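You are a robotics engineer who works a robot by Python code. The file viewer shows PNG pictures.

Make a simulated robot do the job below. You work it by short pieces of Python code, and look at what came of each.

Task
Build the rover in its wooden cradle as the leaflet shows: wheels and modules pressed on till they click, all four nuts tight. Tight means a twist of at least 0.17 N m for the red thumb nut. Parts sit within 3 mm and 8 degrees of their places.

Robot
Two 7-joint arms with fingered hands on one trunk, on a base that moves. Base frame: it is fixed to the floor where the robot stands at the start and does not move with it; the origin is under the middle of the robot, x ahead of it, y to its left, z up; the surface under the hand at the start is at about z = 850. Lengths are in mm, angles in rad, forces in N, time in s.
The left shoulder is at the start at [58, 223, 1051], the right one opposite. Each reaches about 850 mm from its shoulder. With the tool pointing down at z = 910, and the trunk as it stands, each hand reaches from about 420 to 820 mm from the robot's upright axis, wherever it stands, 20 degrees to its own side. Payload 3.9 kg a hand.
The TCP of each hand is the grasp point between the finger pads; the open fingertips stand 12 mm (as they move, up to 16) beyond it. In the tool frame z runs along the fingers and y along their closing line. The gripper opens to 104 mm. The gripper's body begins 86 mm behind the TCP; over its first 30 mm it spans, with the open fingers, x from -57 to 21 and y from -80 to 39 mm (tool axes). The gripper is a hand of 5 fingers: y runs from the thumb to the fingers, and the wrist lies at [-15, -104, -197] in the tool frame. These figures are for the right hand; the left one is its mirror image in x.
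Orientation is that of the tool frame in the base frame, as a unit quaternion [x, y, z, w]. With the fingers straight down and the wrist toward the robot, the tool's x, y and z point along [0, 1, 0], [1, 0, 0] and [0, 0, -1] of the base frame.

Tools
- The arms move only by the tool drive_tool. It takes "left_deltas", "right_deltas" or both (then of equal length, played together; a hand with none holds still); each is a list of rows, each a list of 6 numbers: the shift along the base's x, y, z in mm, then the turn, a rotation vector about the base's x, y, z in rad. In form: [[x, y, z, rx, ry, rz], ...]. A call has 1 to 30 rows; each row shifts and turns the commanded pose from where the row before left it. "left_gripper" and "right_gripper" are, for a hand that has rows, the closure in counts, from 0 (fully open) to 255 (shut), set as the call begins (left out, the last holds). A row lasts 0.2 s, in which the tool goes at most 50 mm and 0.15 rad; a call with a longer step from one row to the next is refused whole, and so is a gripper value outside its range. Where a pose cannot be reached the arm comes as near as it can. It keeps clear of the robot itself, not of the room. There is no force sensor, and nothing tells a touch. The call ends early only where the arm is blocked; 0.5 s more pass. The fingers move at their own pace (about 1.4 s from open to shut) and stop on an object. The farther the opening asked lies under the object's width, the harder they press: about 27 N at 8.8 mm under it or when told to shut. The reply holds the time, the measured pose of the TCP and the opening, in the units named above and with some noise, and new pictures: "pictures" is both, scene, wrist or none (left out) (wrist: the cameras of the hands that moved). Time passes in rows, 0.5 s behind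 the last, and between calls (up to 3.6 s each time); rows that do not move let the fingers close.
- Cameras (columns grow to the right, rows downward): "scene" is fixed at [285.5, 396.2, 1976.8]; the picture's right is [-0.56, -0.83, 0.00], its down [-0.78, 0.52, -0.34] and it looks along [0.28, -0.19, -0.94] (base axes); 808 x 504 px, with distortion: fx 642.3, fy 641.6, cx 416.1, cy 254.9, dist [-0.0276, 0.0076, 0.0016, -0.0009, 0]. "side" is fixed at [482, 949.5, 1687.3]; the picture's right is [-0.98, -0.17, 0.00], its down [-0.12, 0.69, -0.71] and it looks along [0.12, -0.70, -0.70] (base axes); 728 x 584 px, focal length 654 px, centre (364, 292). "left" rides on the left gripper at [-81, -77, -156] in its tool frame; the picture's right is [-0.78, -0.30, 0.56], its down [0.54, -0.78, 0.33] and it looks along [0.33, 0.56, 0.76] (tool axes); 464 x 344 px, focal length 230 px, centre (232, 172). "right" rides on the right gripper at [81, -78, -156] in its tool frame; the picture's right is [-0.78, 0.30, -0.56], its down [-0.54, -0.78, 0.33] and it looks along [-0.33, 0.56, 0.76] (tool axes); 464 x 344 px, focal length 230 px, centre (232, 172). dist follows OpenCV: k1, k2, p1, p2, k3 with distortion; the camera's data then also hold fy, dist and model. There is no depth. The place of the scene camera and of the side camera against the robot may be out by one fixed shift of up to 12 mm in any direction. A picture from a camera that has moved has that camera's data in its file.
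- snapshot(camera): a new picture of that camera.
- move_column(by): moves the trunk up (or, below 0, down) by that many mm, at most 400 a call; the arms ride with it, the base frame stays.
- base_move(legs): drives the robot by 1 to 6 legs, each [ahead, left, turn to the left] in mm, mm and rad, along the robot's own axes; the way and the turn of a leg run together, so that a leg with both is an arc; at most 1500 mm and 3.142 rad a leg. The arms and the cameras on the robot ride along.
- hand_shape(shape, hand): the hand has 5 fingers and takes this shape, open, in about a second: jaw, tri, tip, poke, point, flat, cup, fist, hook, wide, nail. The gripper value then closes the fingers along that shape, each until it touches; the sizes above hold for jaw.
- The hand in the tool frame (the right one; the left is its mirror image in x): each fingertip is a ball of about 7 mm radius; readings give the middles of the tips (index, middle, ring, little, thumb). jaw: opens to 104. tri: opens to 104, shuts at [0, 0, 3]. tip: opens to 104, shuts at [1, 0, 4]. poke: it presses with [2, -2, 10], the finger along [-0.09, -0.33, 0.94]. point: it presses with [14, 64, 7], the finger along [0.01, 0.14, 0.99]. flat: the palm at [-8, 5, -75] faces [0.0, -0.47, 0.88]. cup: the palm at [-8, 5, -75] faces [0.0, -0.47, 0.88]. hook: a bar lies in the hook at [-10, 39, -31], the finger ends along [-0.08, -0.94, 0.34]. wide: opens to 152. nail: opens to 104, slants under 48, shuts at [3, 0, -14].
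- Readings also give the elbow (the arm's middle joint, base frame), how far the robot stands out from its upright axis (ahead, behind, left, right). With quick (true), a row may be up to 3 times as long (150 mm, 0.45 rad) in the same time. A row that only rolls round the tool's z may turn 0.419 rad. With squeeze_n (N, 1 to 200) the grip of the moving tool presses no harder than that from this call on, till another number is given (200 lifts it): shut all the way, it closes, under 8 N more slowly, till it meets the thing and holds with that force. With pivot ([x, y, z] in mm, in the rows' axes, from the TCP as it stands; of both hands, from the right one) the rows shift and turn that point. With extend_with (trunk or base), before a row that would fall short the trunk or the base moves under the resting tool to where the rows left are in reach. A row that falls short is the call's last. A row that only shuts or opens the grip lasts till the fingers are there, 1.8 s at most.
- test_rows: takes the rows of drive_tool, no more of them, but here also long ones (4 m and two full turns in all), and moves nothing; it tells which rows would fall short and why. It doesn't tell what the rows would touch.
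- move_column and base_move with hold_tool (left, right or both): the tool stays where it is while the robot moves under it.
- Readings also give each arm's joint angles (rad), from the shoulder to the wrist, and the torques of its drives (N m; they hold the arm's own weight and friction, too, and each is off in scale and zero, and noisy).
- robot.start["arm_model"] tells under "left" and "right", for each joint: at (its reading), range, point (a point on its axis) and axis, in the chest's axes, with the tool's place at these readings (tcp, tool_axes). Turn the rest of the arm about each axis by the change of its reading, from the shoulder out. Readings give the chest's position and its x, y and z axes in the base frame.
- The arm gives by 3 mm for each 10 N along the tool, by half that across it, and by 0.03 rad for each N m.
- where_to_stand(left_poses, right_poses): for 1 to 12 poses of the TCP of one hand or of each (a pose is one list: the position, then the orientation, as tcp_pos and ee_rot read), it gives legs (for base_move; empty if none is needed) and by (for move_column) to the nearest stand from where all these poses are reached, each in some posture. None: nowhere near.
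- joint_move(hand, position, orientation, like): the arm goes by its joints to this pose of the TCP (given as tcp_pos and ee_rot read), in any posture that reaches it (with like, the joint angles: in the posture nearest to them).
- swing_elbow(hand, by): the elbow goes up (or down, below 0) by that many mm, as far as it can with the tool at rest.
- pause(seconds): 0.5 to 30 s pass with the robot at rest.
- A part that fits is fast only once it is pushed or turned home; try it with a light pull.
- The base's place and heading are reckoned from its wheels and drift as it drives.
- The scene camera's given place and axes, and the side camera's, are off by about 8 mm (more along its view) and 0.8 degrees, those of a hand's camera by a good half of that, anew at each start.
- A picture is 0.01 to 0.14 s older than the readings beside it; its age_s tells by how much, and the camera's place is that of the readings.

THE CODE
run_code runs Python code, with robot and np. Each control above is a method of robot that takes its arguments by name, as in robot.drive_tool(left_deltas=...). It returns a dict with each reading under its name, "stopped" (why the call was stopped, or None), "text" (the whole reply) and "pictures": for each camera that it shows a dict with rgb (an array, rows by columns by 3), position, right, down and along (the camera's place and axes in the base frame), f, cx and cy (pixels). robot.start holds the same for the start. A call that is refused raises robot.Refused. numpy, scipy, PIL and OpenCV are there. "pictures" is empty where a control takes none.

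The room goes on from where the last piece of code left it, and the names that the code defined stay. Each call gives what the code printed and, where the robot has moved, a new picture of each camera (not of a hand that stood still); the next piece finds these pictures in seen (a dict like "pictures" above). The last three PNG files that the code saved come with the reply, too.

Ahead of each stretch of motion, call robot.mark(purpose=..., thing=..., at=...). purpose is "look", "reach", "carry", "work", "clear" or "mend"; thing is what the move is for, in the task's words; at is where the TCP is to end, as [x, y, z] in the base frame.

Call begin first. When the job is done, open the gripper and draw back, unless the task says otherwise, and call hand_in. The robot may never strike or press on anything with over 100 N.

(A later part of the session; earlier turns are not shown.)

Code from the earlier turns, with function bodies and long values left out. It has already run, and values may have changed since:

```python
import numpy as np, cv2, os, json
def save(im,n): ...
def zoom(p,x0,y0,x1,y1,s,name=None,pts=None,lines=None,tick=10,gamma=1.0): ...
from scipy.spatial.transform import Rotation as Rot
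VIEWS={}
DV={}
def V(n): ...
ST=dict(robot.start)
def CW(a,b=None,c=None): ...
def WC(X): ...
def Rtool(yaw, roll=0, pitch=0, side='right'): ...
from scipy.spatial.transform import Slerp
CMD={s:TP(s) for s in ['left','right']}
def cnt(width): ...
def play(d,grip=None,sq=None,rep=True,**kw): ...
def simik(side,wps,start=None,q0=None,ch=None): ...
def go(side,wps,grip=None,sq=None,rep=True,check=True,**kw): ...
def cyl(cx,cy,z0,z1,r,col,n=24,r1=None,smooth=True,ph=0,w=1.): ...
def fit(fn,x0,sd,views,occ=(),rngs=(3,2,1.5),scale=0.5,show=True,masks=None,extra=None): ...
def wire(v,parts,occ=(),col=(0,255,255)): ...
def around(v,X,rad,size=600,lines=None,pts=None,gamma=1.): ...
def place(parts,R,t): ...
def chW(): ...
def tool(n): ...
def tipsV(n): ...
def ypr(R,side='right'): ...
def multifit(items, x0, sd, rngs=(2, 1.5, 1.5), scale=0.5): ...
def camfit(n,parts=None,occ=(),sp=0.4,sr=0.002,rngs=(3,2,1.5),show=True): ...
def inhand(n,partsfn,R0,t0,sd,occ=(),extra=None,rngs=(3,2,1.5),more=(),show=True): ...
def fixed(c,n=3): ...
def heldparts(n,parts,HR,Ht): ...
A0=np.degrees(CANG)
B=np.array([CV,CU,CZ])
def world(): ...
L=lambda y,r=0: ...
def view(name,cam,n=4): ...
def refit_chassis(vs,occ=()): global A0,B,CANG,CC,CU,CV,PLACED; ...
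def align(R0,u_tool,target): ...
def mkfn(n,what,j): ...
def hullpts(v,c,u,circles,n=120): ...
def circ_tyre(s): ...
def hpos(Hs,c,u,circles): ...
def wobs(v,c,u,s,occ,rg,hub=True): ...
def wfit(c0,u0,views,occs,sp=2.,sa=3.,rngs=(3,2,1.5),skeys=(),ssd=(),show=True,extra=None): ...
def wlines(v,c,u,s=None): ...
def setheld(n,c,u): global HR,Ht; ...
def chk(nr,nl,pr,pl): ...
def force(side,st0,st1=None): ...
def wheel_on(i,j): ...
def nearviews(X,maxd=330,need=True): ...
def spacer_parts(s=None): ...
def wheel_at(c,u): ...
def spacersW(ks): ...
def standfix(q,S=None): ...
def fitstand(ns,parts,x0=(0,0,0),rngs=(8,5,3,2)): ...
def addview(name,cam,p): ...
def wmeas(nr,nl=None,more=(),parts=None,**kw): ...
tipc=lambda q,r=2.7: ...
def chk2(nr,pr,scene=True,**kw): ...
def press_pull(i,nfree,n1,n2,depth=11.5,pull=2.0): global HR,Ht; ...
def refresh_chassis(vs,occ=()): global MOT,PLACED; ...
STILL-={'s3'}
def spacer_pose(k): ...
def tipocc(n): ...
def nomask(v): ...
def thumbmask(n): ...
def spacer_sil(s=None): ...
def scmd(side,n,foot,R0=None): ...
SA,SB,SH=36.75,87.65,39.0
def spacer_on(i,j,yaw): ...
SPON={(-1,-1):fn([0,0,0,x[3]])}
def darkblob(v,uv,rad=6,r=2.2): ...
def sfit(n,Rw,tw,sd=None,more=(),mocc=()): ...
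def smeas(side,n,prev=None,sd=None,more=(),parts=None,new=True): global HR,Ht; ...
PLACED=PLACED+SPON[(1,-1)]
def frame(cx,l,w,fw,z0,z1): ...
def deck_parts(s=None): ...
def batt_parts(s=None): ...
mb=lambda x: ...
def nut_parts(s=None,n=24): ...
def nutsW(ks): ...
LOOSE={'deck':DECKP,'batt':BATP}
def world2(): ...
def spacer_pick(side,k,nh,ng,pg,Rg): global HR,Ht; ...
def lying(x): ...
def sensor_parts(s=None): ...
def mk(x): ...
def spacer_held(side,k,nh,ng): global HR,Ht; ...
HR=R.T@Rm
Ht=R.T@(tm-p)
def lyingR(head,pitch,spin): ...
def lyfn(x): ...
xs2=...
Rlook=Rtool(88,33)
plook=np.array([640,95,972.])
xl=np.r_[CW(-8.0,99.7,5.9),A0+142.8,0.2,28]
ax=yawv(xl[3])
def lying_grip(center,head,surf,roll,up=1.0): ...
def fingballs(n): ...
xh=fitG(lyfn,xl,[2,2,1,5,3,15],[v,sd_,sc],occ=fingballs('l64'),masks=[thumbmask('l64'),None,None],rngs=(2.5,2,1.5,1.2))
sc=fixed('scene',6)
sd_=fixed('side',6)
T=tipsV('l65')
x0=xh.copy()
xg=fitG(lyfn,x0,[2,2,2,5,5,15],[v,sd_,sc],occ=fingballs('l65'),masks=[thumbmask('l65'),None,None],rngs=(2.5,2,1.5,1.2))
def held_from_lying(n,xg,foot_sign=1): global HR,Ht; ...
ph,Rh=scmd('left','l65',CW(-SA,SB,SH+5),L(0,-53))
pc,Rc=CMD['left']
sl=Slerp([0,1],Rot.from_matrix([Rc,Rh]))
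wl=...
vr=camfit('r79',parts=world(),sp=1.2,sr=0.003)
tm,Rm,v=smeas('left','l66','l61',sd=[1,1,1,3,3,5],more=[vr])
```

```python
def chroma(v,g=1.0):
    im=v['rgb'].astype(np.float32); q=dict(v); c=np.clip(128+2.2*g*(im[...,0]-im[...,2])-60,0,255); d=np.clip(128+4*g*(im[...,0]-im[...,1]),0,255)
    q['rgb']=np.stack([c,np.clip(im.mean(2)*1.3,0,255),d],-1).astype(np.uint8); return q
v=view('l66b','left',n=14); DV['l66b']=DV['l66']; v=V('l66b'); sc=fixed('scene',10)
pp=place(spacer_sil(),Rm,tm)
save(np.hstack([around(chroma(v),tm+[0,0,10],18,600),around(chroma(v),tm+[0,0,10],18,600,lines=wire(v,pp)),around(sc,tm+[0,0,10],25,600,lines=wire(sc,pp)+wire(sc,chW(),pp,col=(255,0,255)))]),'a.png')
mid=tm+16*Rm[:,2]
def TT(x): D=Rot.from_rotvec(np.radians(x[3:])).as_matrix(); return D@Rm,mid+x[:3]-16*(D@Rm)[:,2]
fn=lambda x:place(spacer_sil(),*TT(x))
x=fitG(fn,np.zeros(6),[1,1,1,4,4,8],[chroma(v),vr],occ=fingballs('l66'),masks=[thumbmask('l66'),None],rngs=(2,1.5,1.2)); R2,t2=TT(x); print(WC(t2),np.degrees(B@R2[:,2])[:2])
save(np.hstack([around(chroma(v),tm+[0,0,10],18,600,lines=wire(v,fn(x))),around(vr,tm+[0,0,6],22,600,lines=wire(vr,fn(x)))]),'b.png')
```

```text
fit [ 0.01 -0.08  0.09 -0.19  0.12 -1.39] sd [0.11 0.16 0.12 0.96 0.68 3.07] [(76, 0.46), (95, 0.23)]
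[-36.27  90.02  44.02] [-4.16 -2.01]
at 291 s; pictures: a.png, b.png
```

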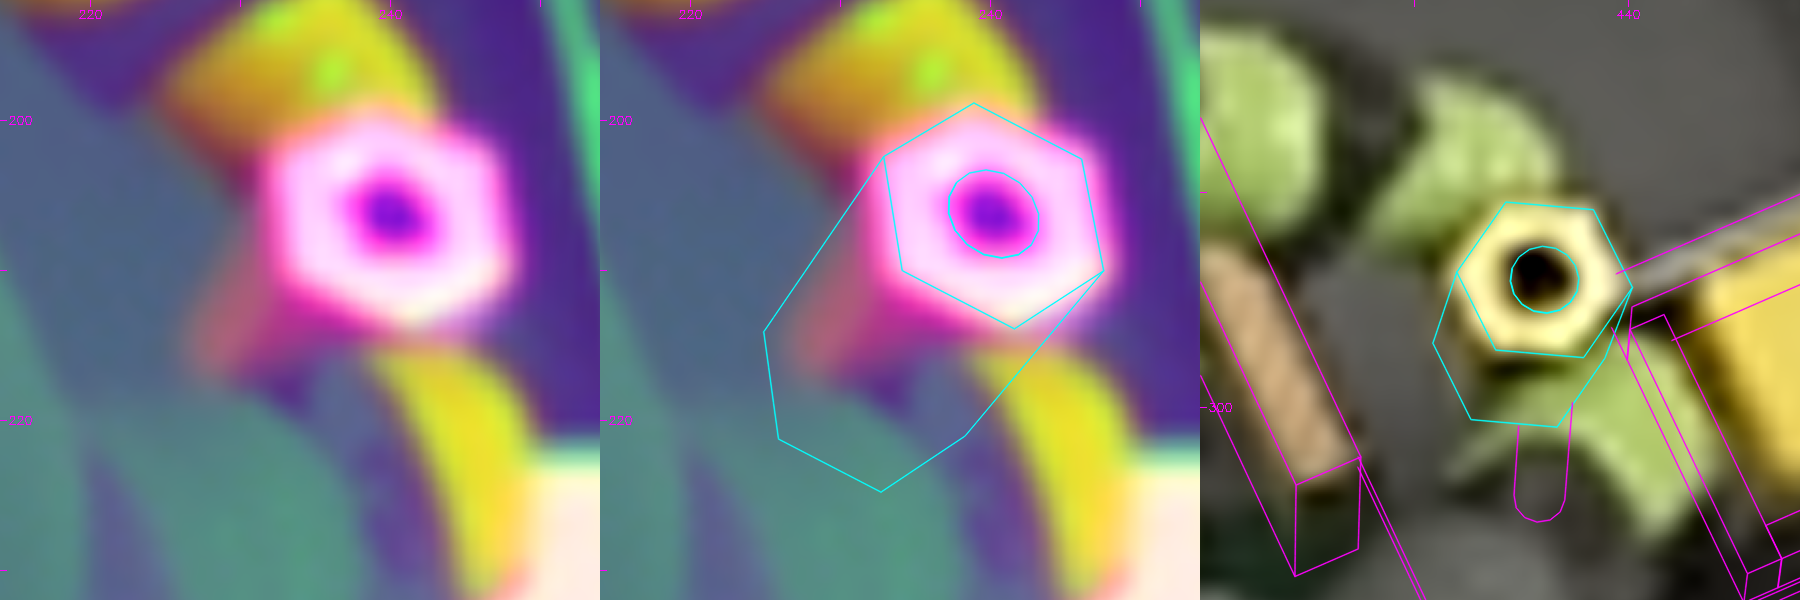

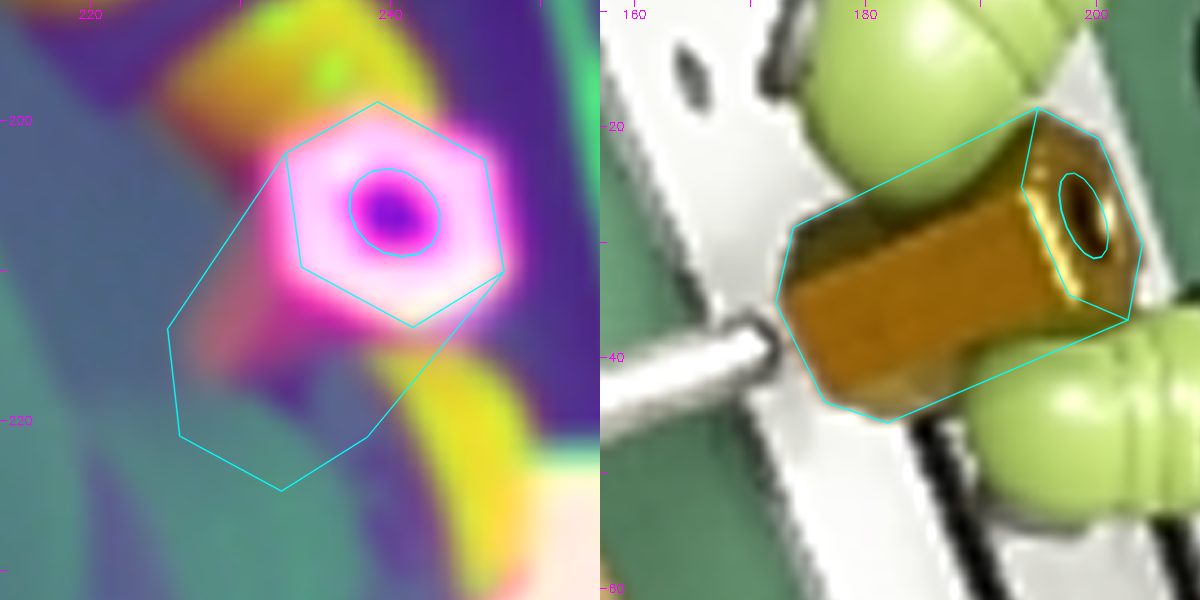

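```python
top=t2+23*R2[:,2]; foot=t2-0.85*CU; Rm=align(R2,np.array([0,0,1.]),(top-foot)/np.linalg.norm(top-foot)); tm=top-23*Rm[:,2]
p,R=tool('l66'); HR=R.T@Rm; Ht=R.T@(tm-p); HS=(HR.copy(),Ht.copy())
robot.mark(purpose='carry',thing='brass spacer',at=(ph-[0,0,18]).round().tolist())
go('left',[(*scmd('left','l66',CW(-SA,SB,41.5)),2)],ease=False)
def two(nl,pl,nr,pr,show=True):
    """spacer held rolled: shift only, from both hand cameras"""
    view(nl,'left',n=6); DV[nl]=DV[pl].copy(); view(nr,'right',n=6); DV[nr]=DV[pr].copy()
    hp=heldparts(nl,spacer_parts(),*HS); v=camfit(nl,parts=world(),occ=tipocc(nl)+hp,sp=2,sr=0.003,show=False); vr=camfit(nr,parts=world(),occ=hp,sp=1.2,sr=0.003,show=False)
    p,R=tool(nl); Rw=R@HS[0]; tw=p+R@HS[1]; mid=tw+16*Rw[:,2]
    def TT(x): D=Rot.from_rotvec(np.radians(x[3:]@B)).as_matrix(); return D@Rw,mid+x[:3]@B-16*(D@Rw)[:,2]
    fn=lambda x:place(spacer_sil(),*TT(x))
    x=fitG(fn,np.zeros(6),[1,1,1.5,0.4,3,5],[v,vr],occ=fingballs(nl),masks=[thumbmask(nl),None],rngs=(2.5,2,1.5,1.2)); Rm,tm=TT(x)
    print('foot',WC(tm),'tilt',np.degrees(B@Rm[:,2])[:2],'tool-cmd',B@(p-CMD['left'][0]),'tips',np.array(ST['left_fingertips'])[[0,4]].ravel())
    save(np.hstack([around(chroma(v),tm+[0,0,10],18,600,lines=wire(v,fn(x))),around(vr,tm+[0,0,2],24,600,lines=wire(vr,fn(x))+wire(vr,chW(),fn(x),col=(255,0,255))),around(vr,tm+[0,0,2],24,600)]),'a.png')
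    return Rm,tm
Rm,tm=two('l67','l66','r80','r79')
```

```text
left t=291.5 at [542.56 210.81 940.36] err [-0.69  0.46  1.17] rot err [ 0.    0.08 -0.01] read-cam [-1.76  1.49  1.64] w 3.2 stop None
fit [-0.45  0.18  0.34  0.15  0.48  0.44] sd [0.11 0.13 0.12 0.38 0.65 2.87] [(76, 0.32), (90, 0.3)]
foot [-36.65  87.31  41.1 ] tilt [ 0.62 -0.25] tool-cmd [-4.05  2.33  2.55] tips [ -1.3   9.5   4.8   1.1 -12.3   3.2]
at 292 s; pictures: scene, left, side, a.png
```

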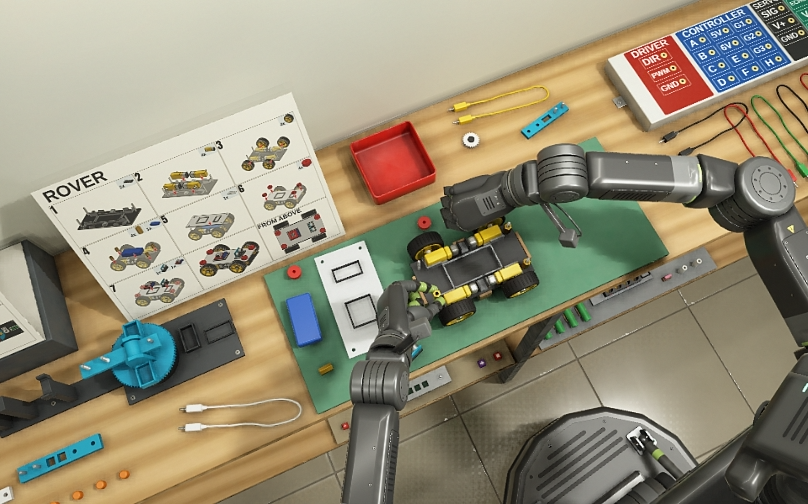

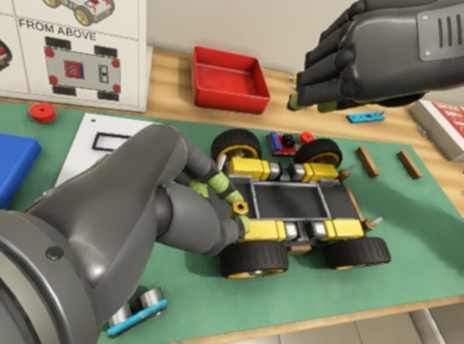

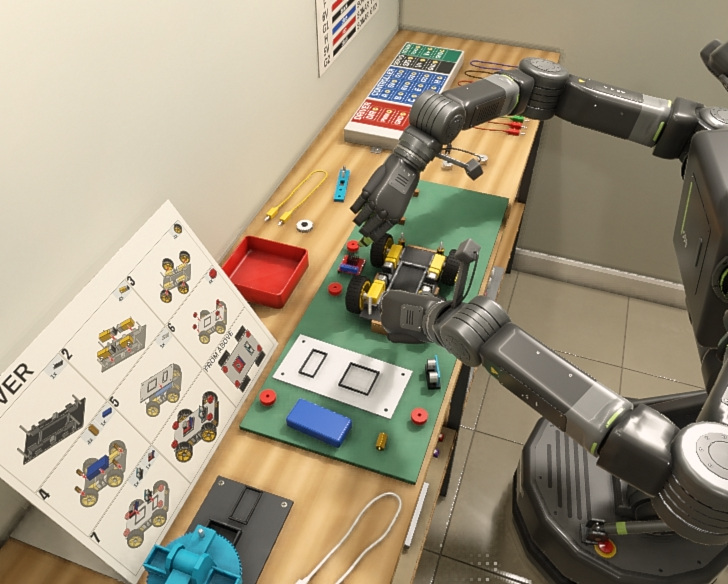

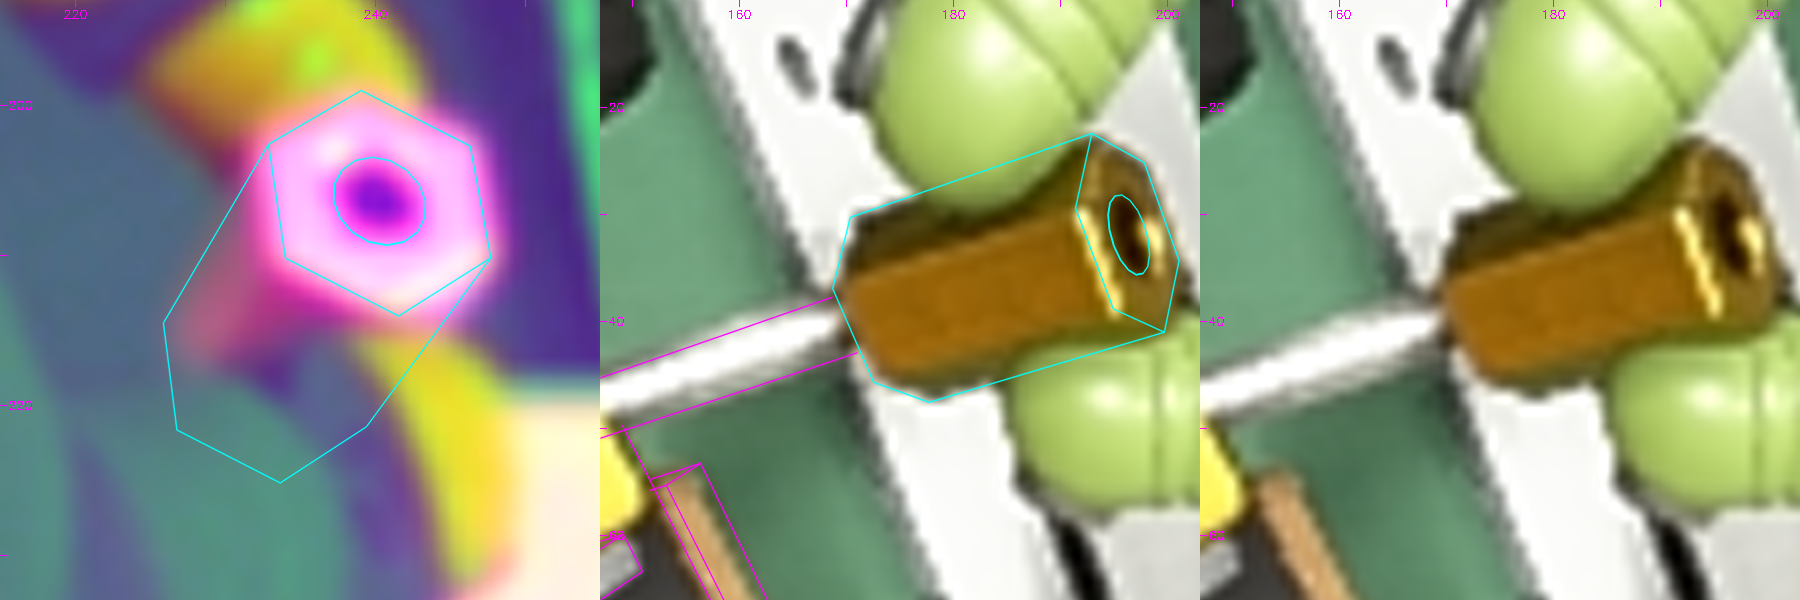

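```python
import inspect
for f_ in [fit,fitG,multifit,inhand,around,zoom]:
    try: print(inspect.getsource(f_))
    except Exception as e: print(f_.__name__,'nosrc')
Rm,tm=two('l68','l67','r81','r80')
print(ST['left_width'],CMD['left'][0],ypr(CMD['left'][1],'left'))
save(np.hstack([cv2.resize(V('l68')['rgb'],None,fx=2,fy=2),cv2.resize(V('r81')['rgb'],None,fx=2,fy=2)]),'b.png')
save(fixed('scene')['rgb'],'c.png')
```

```text
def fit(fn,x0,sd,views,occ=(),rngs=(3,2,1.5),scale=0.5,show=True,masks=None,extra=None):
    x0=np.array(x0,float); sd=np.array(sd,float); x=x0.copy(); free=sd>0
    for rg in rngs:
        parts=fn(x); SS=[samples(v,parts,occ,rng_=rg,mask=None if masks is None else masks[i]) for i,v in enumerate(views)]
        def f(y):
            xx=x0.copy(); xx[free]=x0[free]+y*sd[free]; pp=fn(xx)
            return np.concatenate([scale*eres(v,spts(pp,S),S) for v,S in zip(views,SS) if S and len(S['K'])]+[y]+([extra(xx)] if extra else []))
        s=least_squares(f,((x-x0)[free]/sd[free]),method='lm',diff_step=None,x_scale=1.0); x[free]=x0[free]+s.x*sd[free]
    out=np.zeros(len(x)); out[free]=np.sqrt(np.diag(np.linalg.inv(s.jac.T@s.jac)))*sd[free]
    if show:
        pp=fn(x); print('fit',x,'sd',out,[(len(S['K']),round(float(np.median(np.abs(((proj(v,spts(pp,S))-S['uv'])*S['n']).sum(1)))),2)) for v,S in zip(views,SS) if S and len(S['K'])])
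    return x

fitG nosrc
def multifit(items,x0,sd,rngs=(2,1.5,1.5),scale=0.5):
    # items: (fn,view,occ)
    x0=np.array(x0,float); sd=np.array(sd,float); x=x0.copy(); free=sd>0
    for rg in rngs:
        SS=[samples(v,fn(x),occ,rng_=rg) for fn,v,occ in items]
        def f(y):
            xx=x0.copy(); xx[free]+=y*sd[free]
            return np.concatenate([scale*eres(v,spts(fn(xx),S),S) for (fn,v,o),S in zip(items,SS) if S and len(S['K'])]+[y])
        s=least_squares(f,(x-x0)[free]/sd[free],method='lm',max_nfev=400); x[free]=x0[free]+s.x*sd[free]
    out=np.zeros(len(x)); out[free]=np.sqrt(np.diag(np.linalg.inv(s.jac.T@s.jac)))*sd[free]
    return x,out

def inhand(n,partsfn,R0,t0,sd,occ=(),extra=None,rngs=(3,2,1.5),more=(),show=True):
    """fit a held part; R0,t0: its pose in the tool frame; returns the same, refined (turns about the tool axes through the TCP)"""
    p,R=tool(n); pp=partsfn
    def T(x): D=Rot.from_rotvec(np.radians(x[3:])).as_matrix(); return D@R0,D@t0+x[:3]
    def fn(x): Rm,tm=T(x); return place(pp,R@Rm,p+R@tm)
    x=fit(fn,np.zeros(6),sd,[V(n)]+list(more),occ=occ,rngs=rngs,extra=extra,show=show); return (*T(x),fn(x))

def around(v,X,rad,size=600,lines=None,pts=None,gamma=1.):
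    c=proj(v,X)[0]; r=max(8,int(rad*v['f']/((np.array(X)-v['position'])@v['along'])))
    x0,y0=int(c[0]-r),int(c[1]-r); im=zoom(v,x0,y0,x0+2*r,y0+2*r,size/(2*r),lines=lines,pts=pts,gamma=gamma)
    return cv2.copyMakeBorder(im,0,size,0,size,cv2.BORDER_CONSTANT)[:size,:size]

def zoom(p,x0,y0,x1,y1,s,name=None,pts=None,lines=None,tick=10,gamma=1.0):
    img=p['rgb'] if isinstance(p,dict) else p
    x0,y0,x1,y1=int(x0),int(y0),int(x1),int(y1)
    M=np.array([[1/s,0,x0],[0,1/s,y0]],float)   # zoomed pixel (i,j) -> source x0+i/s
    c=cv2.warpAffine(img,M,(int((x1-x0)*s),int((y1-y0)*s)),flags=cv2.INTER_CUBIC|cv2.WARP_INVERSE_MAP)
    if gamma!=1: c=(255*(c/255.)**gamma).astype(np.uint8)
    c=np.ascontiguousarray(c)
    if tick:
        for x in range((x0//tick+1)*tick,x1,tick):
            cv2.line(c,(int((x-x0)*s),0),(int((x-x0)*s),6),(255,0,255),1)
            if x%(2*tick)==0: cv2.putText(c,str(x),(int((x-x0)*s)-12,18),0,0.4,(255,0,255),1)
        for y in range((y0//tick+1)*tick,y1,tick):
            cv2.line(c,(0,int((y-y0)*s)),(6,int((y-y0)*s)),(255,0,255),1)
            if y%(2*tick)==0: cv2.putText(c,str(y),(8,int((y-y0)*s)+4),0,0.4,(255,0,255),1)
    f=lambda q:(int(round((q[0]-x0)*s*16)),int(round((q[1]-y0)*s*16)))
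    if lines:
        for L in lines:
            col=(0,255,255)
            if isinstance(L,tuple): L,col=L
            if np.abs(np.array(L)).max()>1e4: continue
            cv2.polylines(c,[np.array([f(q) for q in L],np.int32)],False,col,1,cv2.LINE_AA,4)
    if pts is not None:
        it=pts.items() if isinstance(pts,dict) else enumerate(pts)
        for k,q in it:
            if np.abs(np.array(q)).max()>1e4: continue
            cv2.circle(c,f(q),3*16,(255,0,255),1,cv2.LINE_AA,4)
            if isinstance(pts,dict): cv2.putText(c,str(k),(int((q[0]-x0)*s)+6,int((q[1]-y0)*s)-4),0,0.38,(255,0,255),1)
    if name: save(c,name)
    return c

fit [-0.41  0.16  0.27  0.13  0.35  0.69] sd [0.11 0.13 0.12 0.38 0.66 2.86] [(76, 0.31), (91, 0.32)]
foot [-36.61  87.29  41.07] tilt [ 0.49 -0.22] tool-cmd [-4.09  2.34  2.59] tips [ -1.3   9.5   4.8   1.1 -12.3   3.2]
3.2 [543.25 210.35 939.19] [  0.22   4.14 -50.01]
at 292 s; pictures: a.png, b.png, c.png
```

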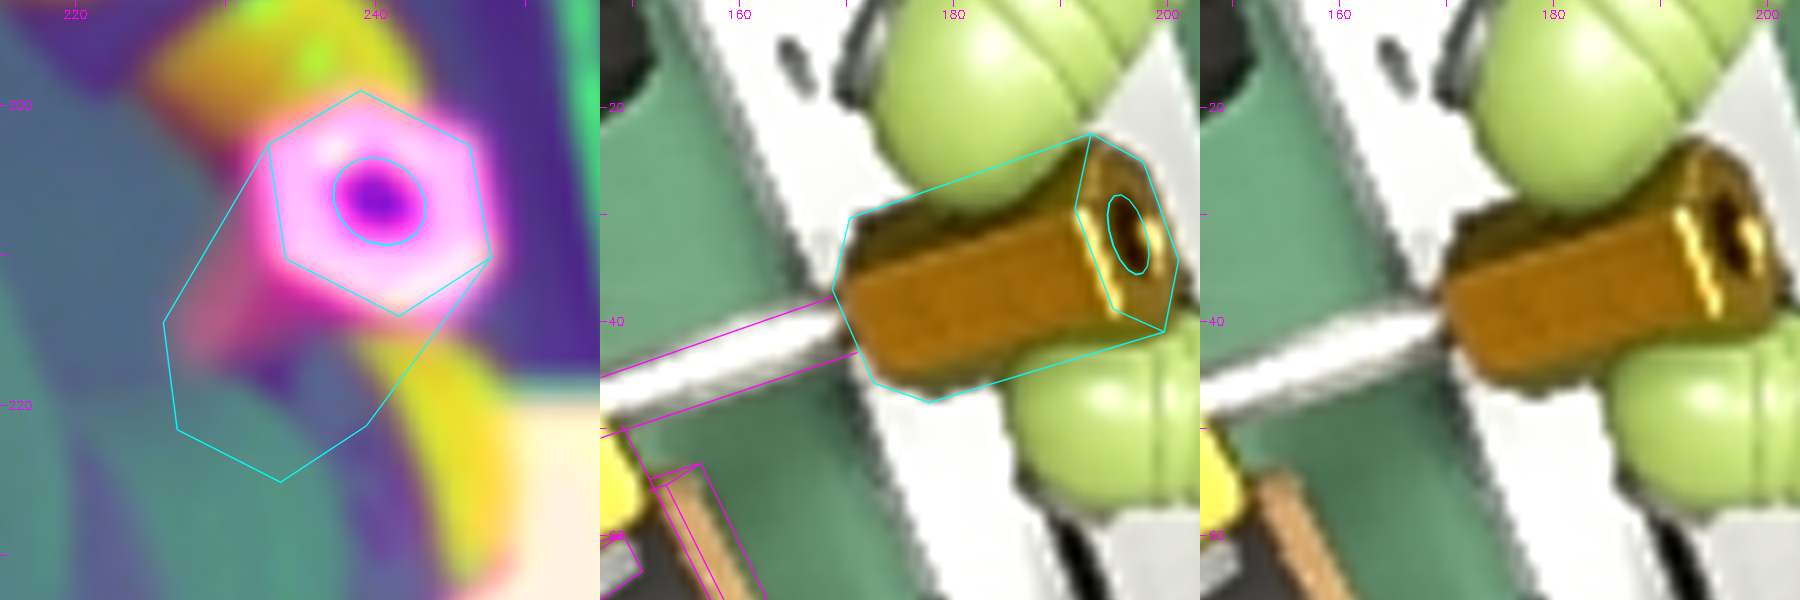

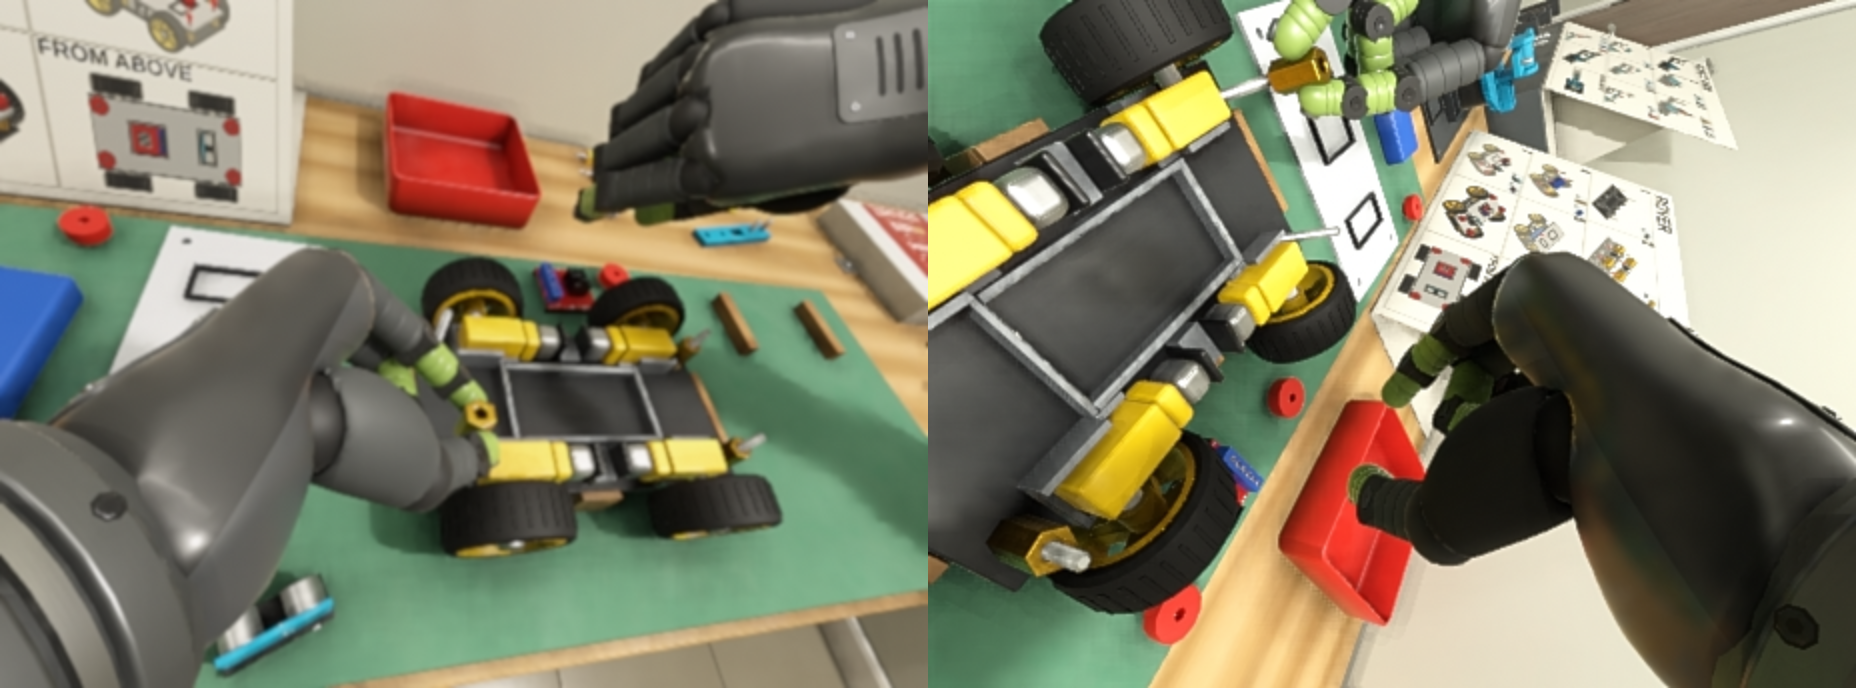

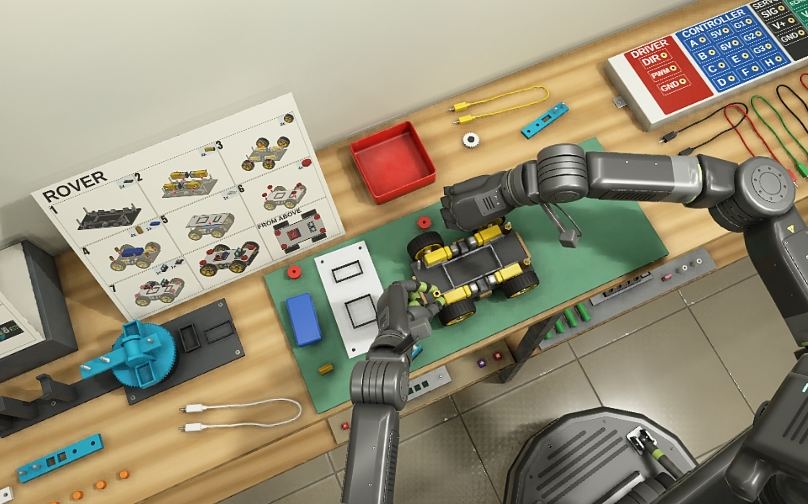

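```python
robot.mark(purpose='carry',thing='brass spacer onto near-left stud',at=(CMD['left'][0]+[0,0,-16]).tolist())
p,R=CMD['left']
go('left',[(p+np.array([-0.1,0.4,-0.6])@B,R),(p+np.array([-0.1,0.4,-2.8])@B,R,2)],ease=False)
print(force('left',VIEWS['l68']['st']))
Rm,tm=two('l69','l68','r82','r81')
```

```text
left t=292.2 at [541.67 211.89 937.44] err [-1.55  1.13  1.05] rot err [ 0.06  0.05 -0.16] read-cam [-0.67  0.71  1.76] w 3.2 stop None
[-1.38  0.55  0.93]
fit [-0.47  0.27  0.41  0.09  0.61 -0.1 ] sd [0.11 0.12 0.12 0.37 0.7  2.75] [(79, 0.31), (91, 0.21)]
foot [-36.7   88.37  38.04] tilt [ 0.78 -0.22] tool-cmd [-3.93  2.91  2.21] tips [ -1.3   9.5   4.8   1.1 -12.3   3.2]
at 292 s; pictures: scene, left, side, a.png
```

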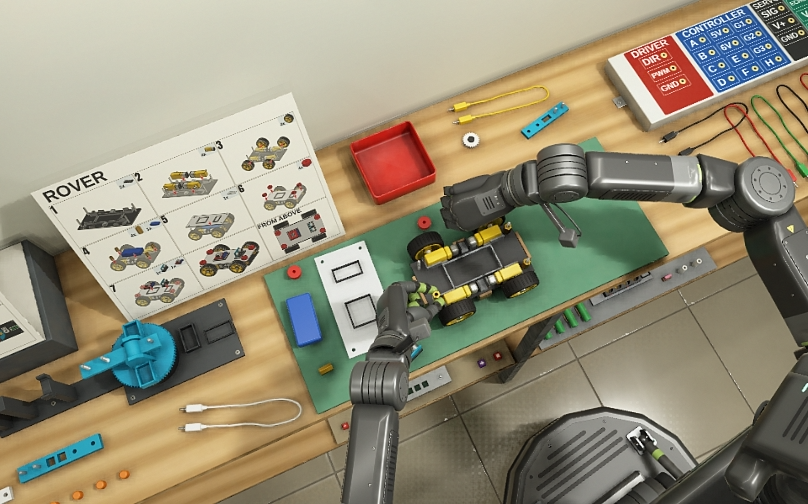

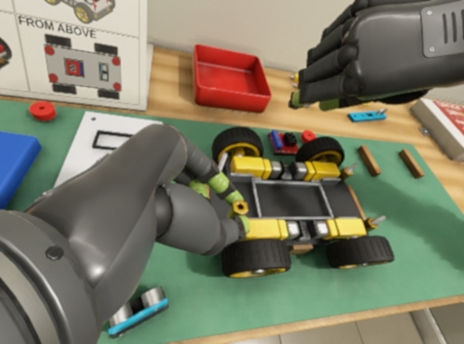

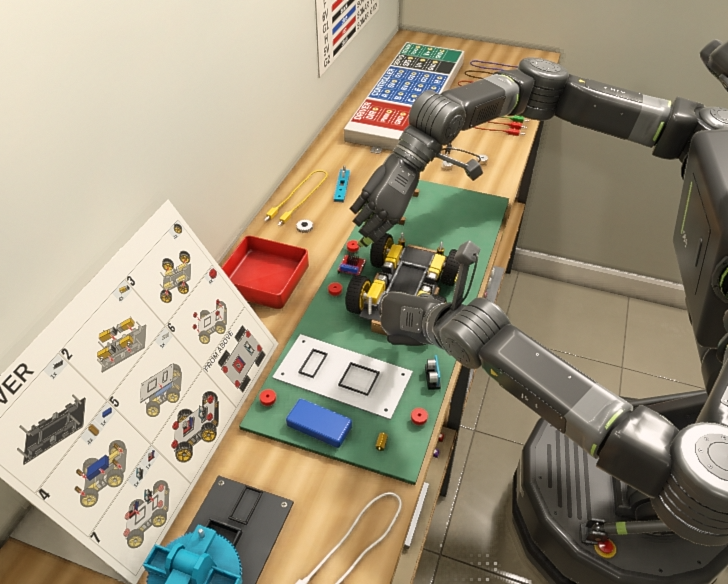

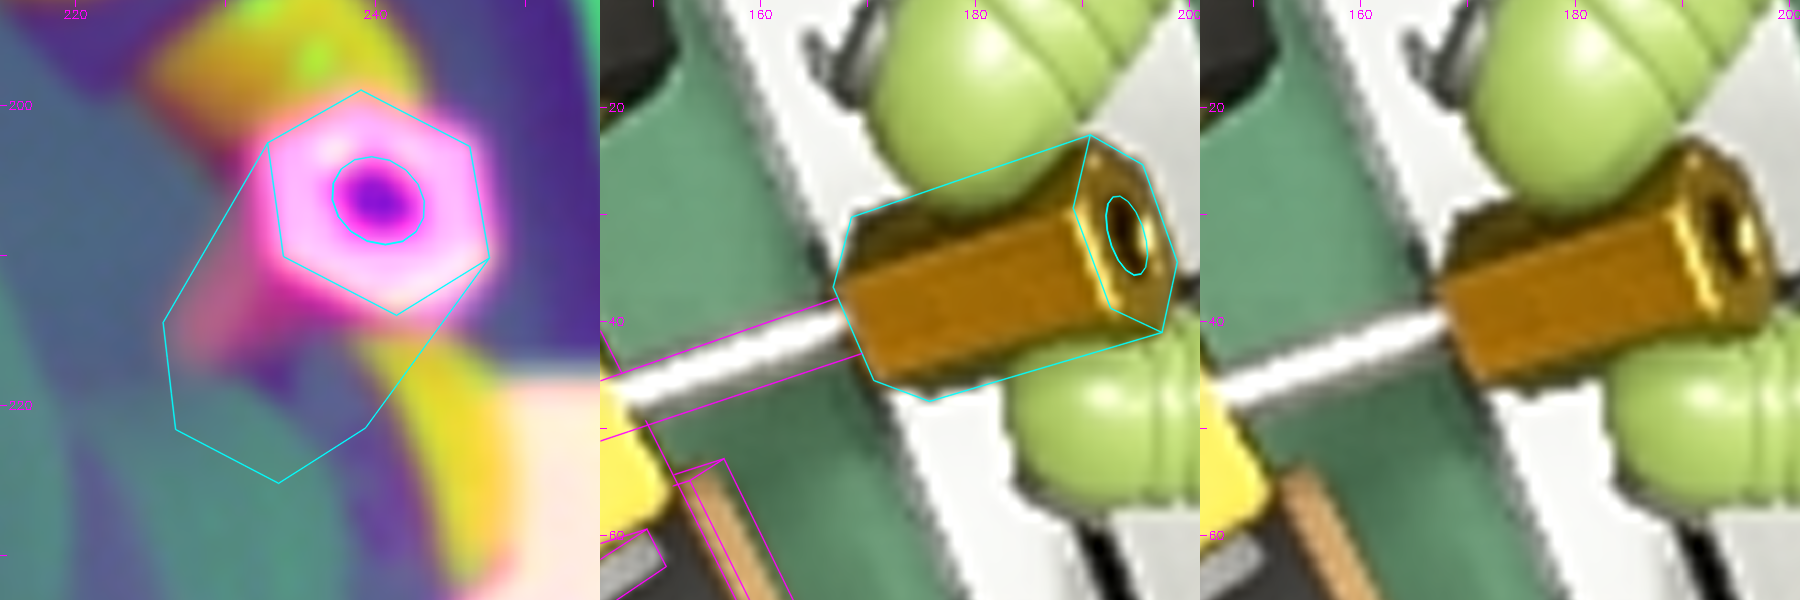

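```python
p,R=CMD['left']
go('left',[(p+np.array([0,-0.3,-0.6])@B,R),(p+np.array([0,-0.3,-2.4])@B,R,2)],ease=False)
print(force('left',VIEWS['l68']['st']))
Rm,tm=two('l70','l69','r83','r82')
```

```text
left t=293.1 at [542.3  211.46 936.43] err [-0.87  0.99  2.43] rot err [-0.01  0.13 -0.12] read-cam [-1.   -0.16 -0.53] w 3.2 stop None
[-0.99  0.92  0.9 ]
fit [-0.48  0.19  0.19  0.14  0.8  -0.54] sd [0.11 0.12 0.13 0.38 0.7  2.84] [(78, 0.32), (91, 0.32)]
foot [-36.25  87.8   35.64] tilt [ 1.   -0.28] tool-cmd [-3.42  2.7   2.44] tips [ -1.3   9.5   4.8   1.1 -12.3   3.2]
at 293 s; pictures: scene, side, a.png
```

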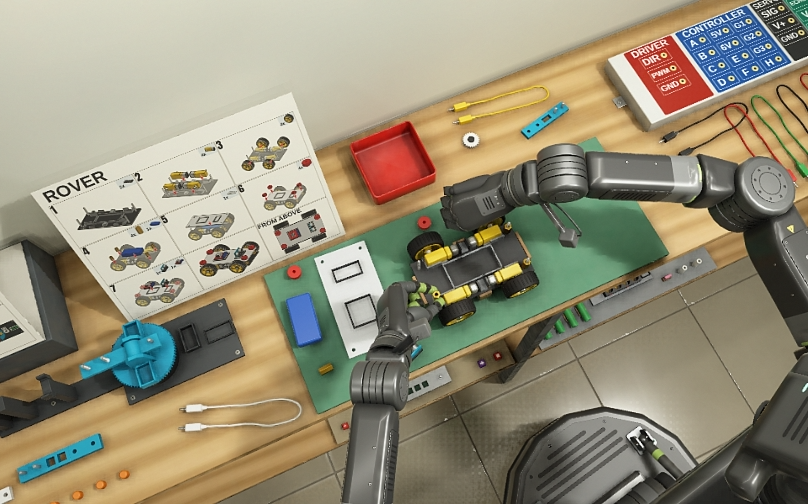

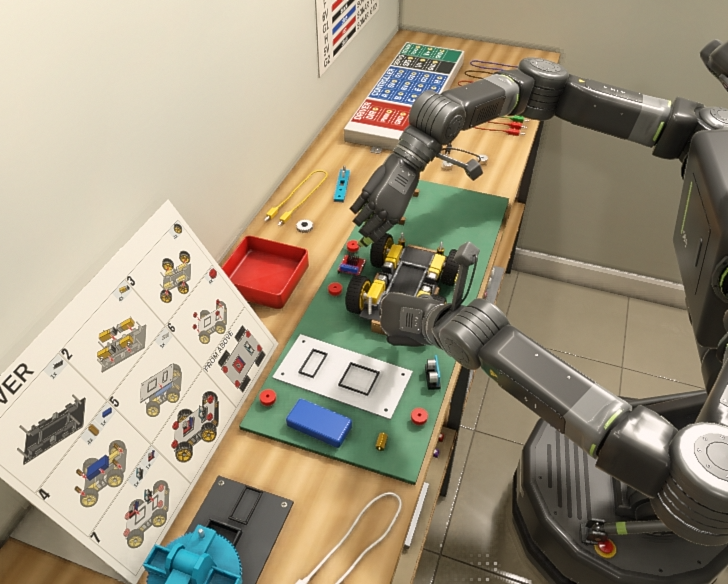

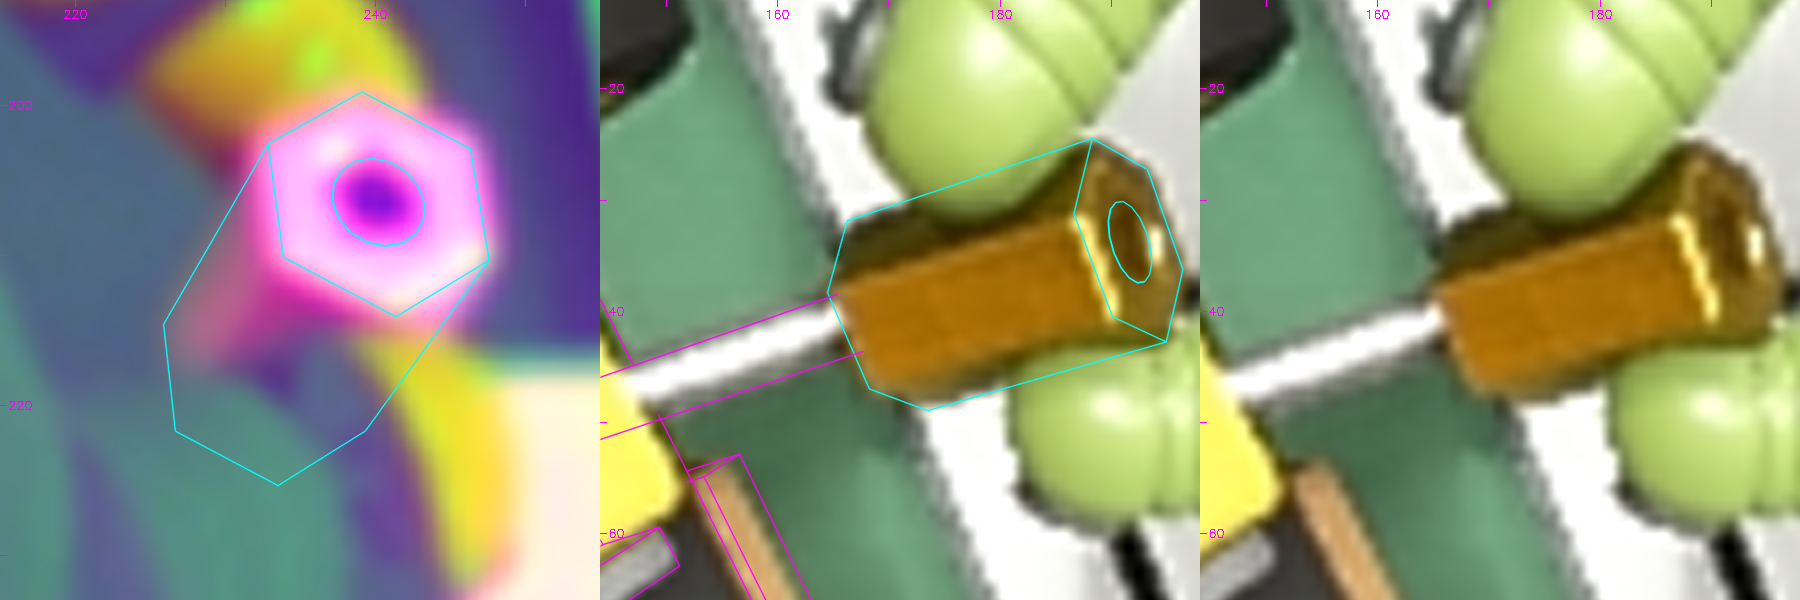

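```python
p,R=CMD['left']
go('left',[(p+np.array([-0.3,0,-9])@B,R,3)],ease=False)
print(force('left',VIEWS['l68']['st']))
Rm,tm=two('l71','l70','r84','r83')
```

```text
left t=294.2 at [541.66 210.74 928.61] err [-1.21  0.23  3.62] rot err [ 0.02  0.11 -0.11] read-cam [ 0.24  0.66 -0.11] w 3.2 stop None
[-1.16  0.21  0.28]
fit [-0.34  0.04  0.26  0.24  0.85  0.03] sd [0.12 0.12 0.12 0.38 0.73 2.75] [(80, 0.29), (90, 0.24)]
foot [-36.59  87.23  27.83] tilt [ 0.99 -0.43] tool-cmd [-3.59  2.25  3.56] tips [ -1.3   9.5   4.8   1.1 -12.3   3.2]
at 294 s; pictures: scene, left, side, a.png
```

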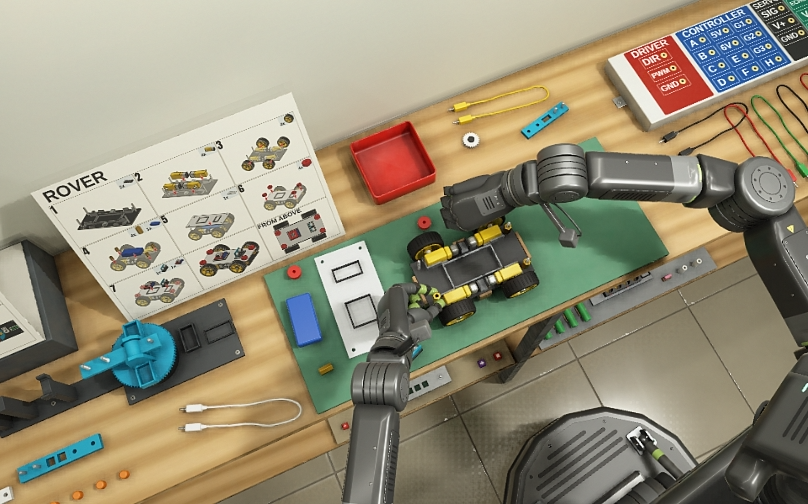

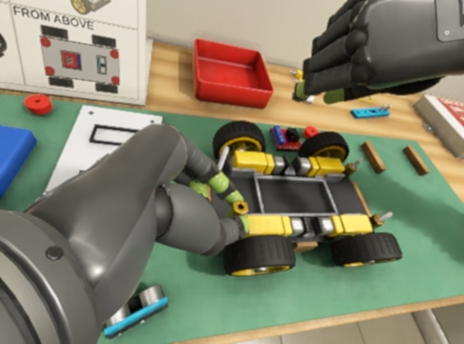

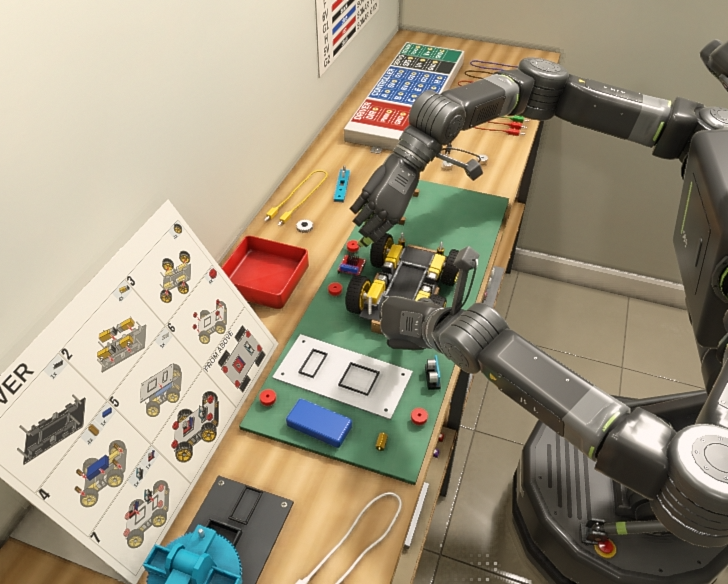

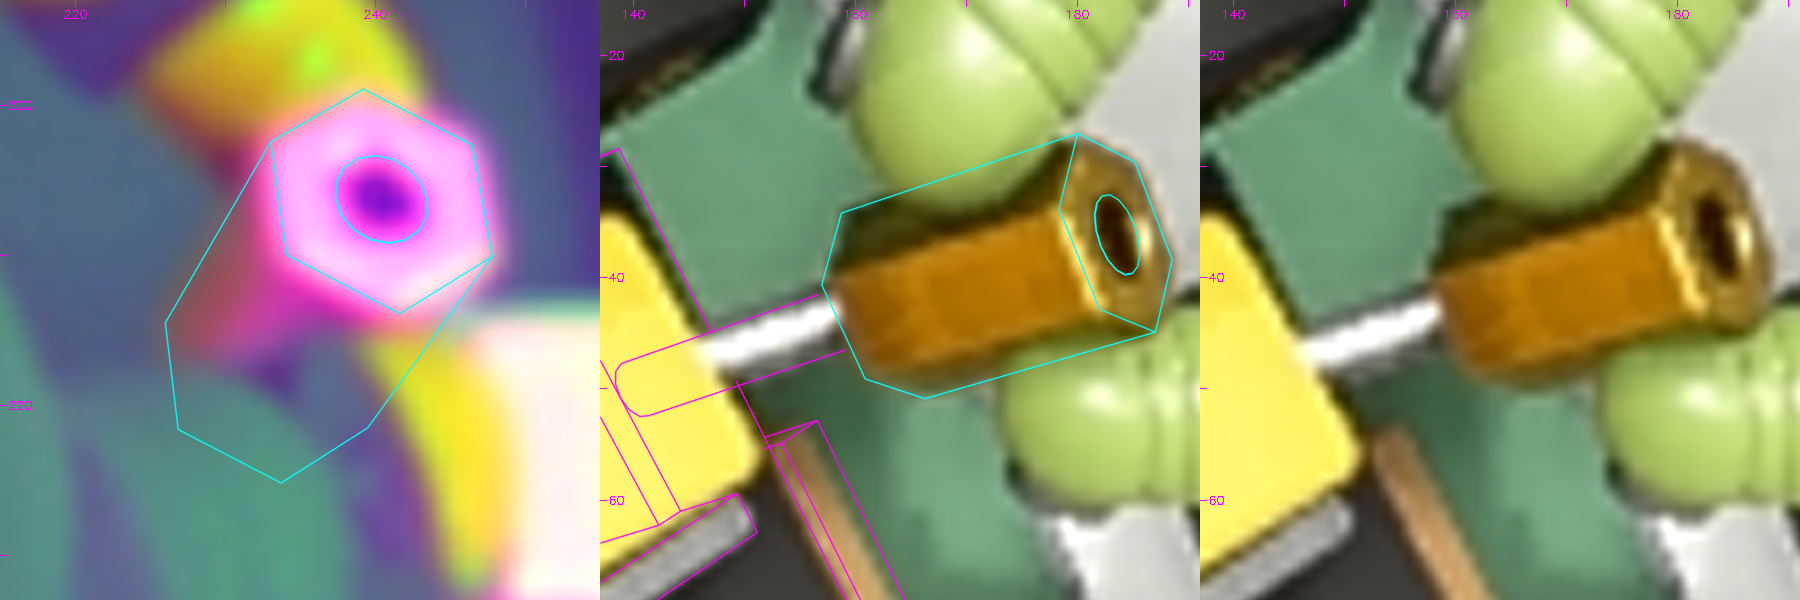

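```python
print(xs2, SPON.keys(), STILL, LOOSE.keys(), len(PLACED))
pg,Rg=lying_grip(xs2[:3],84.5,859.5,37,1.7)
print(pg,ypr(Rg,'left'))
p,R=CMD['left']
simik('left',[(p+[0,5,35],R),(pg+[0,-30,70],Rg),(pg+[0,0,22],Rg),(pg,Rg)])
```

```text
[553.41 429.06 865.4   84.66   0.32  35.02] dict_keys([(-1, -1), (1, -1)]) {'n3', 'n2', 'n1', 'hFR', 'n4', 'hFL', 'hNR', 'hNL'} dict_keys(['deck', 'batt', 'sensor']) 50
[552.61 422.48 869.87] [-5.5   2.9  36.99]
[543. 216. 960.] q [ 1.97  1.16 -1.74  1.82  1.91 -0.63  0.87] err 0.0 0.000 elbow [ 195.  544. 1077.] wrist [ 447.  376. 1083.]
[553. 392. 940.] q [ 2.28  0.94 -2.06  1.87  1.01 -1.39  0.64] err 0.0 0.000 elbow [ 231.  506. 1145.] wrist [ 447.  295. 1112.]
[553. 422. 892.] q [ 2.21  1.01 -2.12  1.87  0.9  -1.29  0.66] err 0.0 0.000 elbow [ 222.  520. 1122.] wrist [ 447.  325. 1064.]
[553. 422. 870.] q [ 2.17  1.   -2.14  1.87  0.85 -1.27  0.71] err 0.0 0.000 elbow [ 226.  519. 1115.] wrist [ 447.  325. 1042.]
at 294 s; pictures: none, as the robot has not moved
```

```python
yaw_s2=np.degrees(np.arctan2(Rm[1,0],Rm[0,0]))
robot.mark(purpose='clear',thing='brass spacer on near-left stud',at=(CMD['left'][0]+[0,8,35]).tolist())
p,R=CMD['left']
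play({'left':np.zeros((2,6))},{'left':cnt(23)})
robot.mark(purpose='reach',thing='last brass spacer',at=pg.tolist())
off=np.array([-3.0,2.5,3.0])
hov=pg-off+np.array([0,-6,20])
go('left',[(p+[1,8,28],R,2),(p+[3,50,62],L(-2,-30)),(pg+[0,-45,62],L(-5,25)),(hov,Rg,3)])
SPON[(-1,1)]=spacer_on(-1,1,yaw_s2); PLACED=PLACED+SPON[(-1,1)]
view('l72','left',n=6); DV['l72']=DV['l71'].copy()
sc=fixed('scene'); view('r85','right',n=4); DV['r85']=DV['r84'].copy(); vr=V('r85')
v=V('l72')
save(np.hstack([around(vr,CW(-SA,SB,15),35,600,lines=wire(vr,SPON[(-1,1)],PLACED[:24])),around(v,xs2[:3],40,600,lines=wire(v,lyfn(xs2))),cv2.resize(v['rgb'],(809,600))]),'a.png')
```

```text
left t=296.0 at [540.58 211.07 927.35] err [-2.29  0.55  2.36] rot err [-0.02  0.11 -0.09] read-cam [-0.58  1.13 -0.05] w 23.7 stop None
left t=299.8 at [554.33 415.49 889.75] err [-1.28  1.51  2.88] rot err [0.03 0.31 0.12] read-cam [-1.73  0.71  0.75] w 24.5 stop None
at 300 s; pictures: scene, left, side
```

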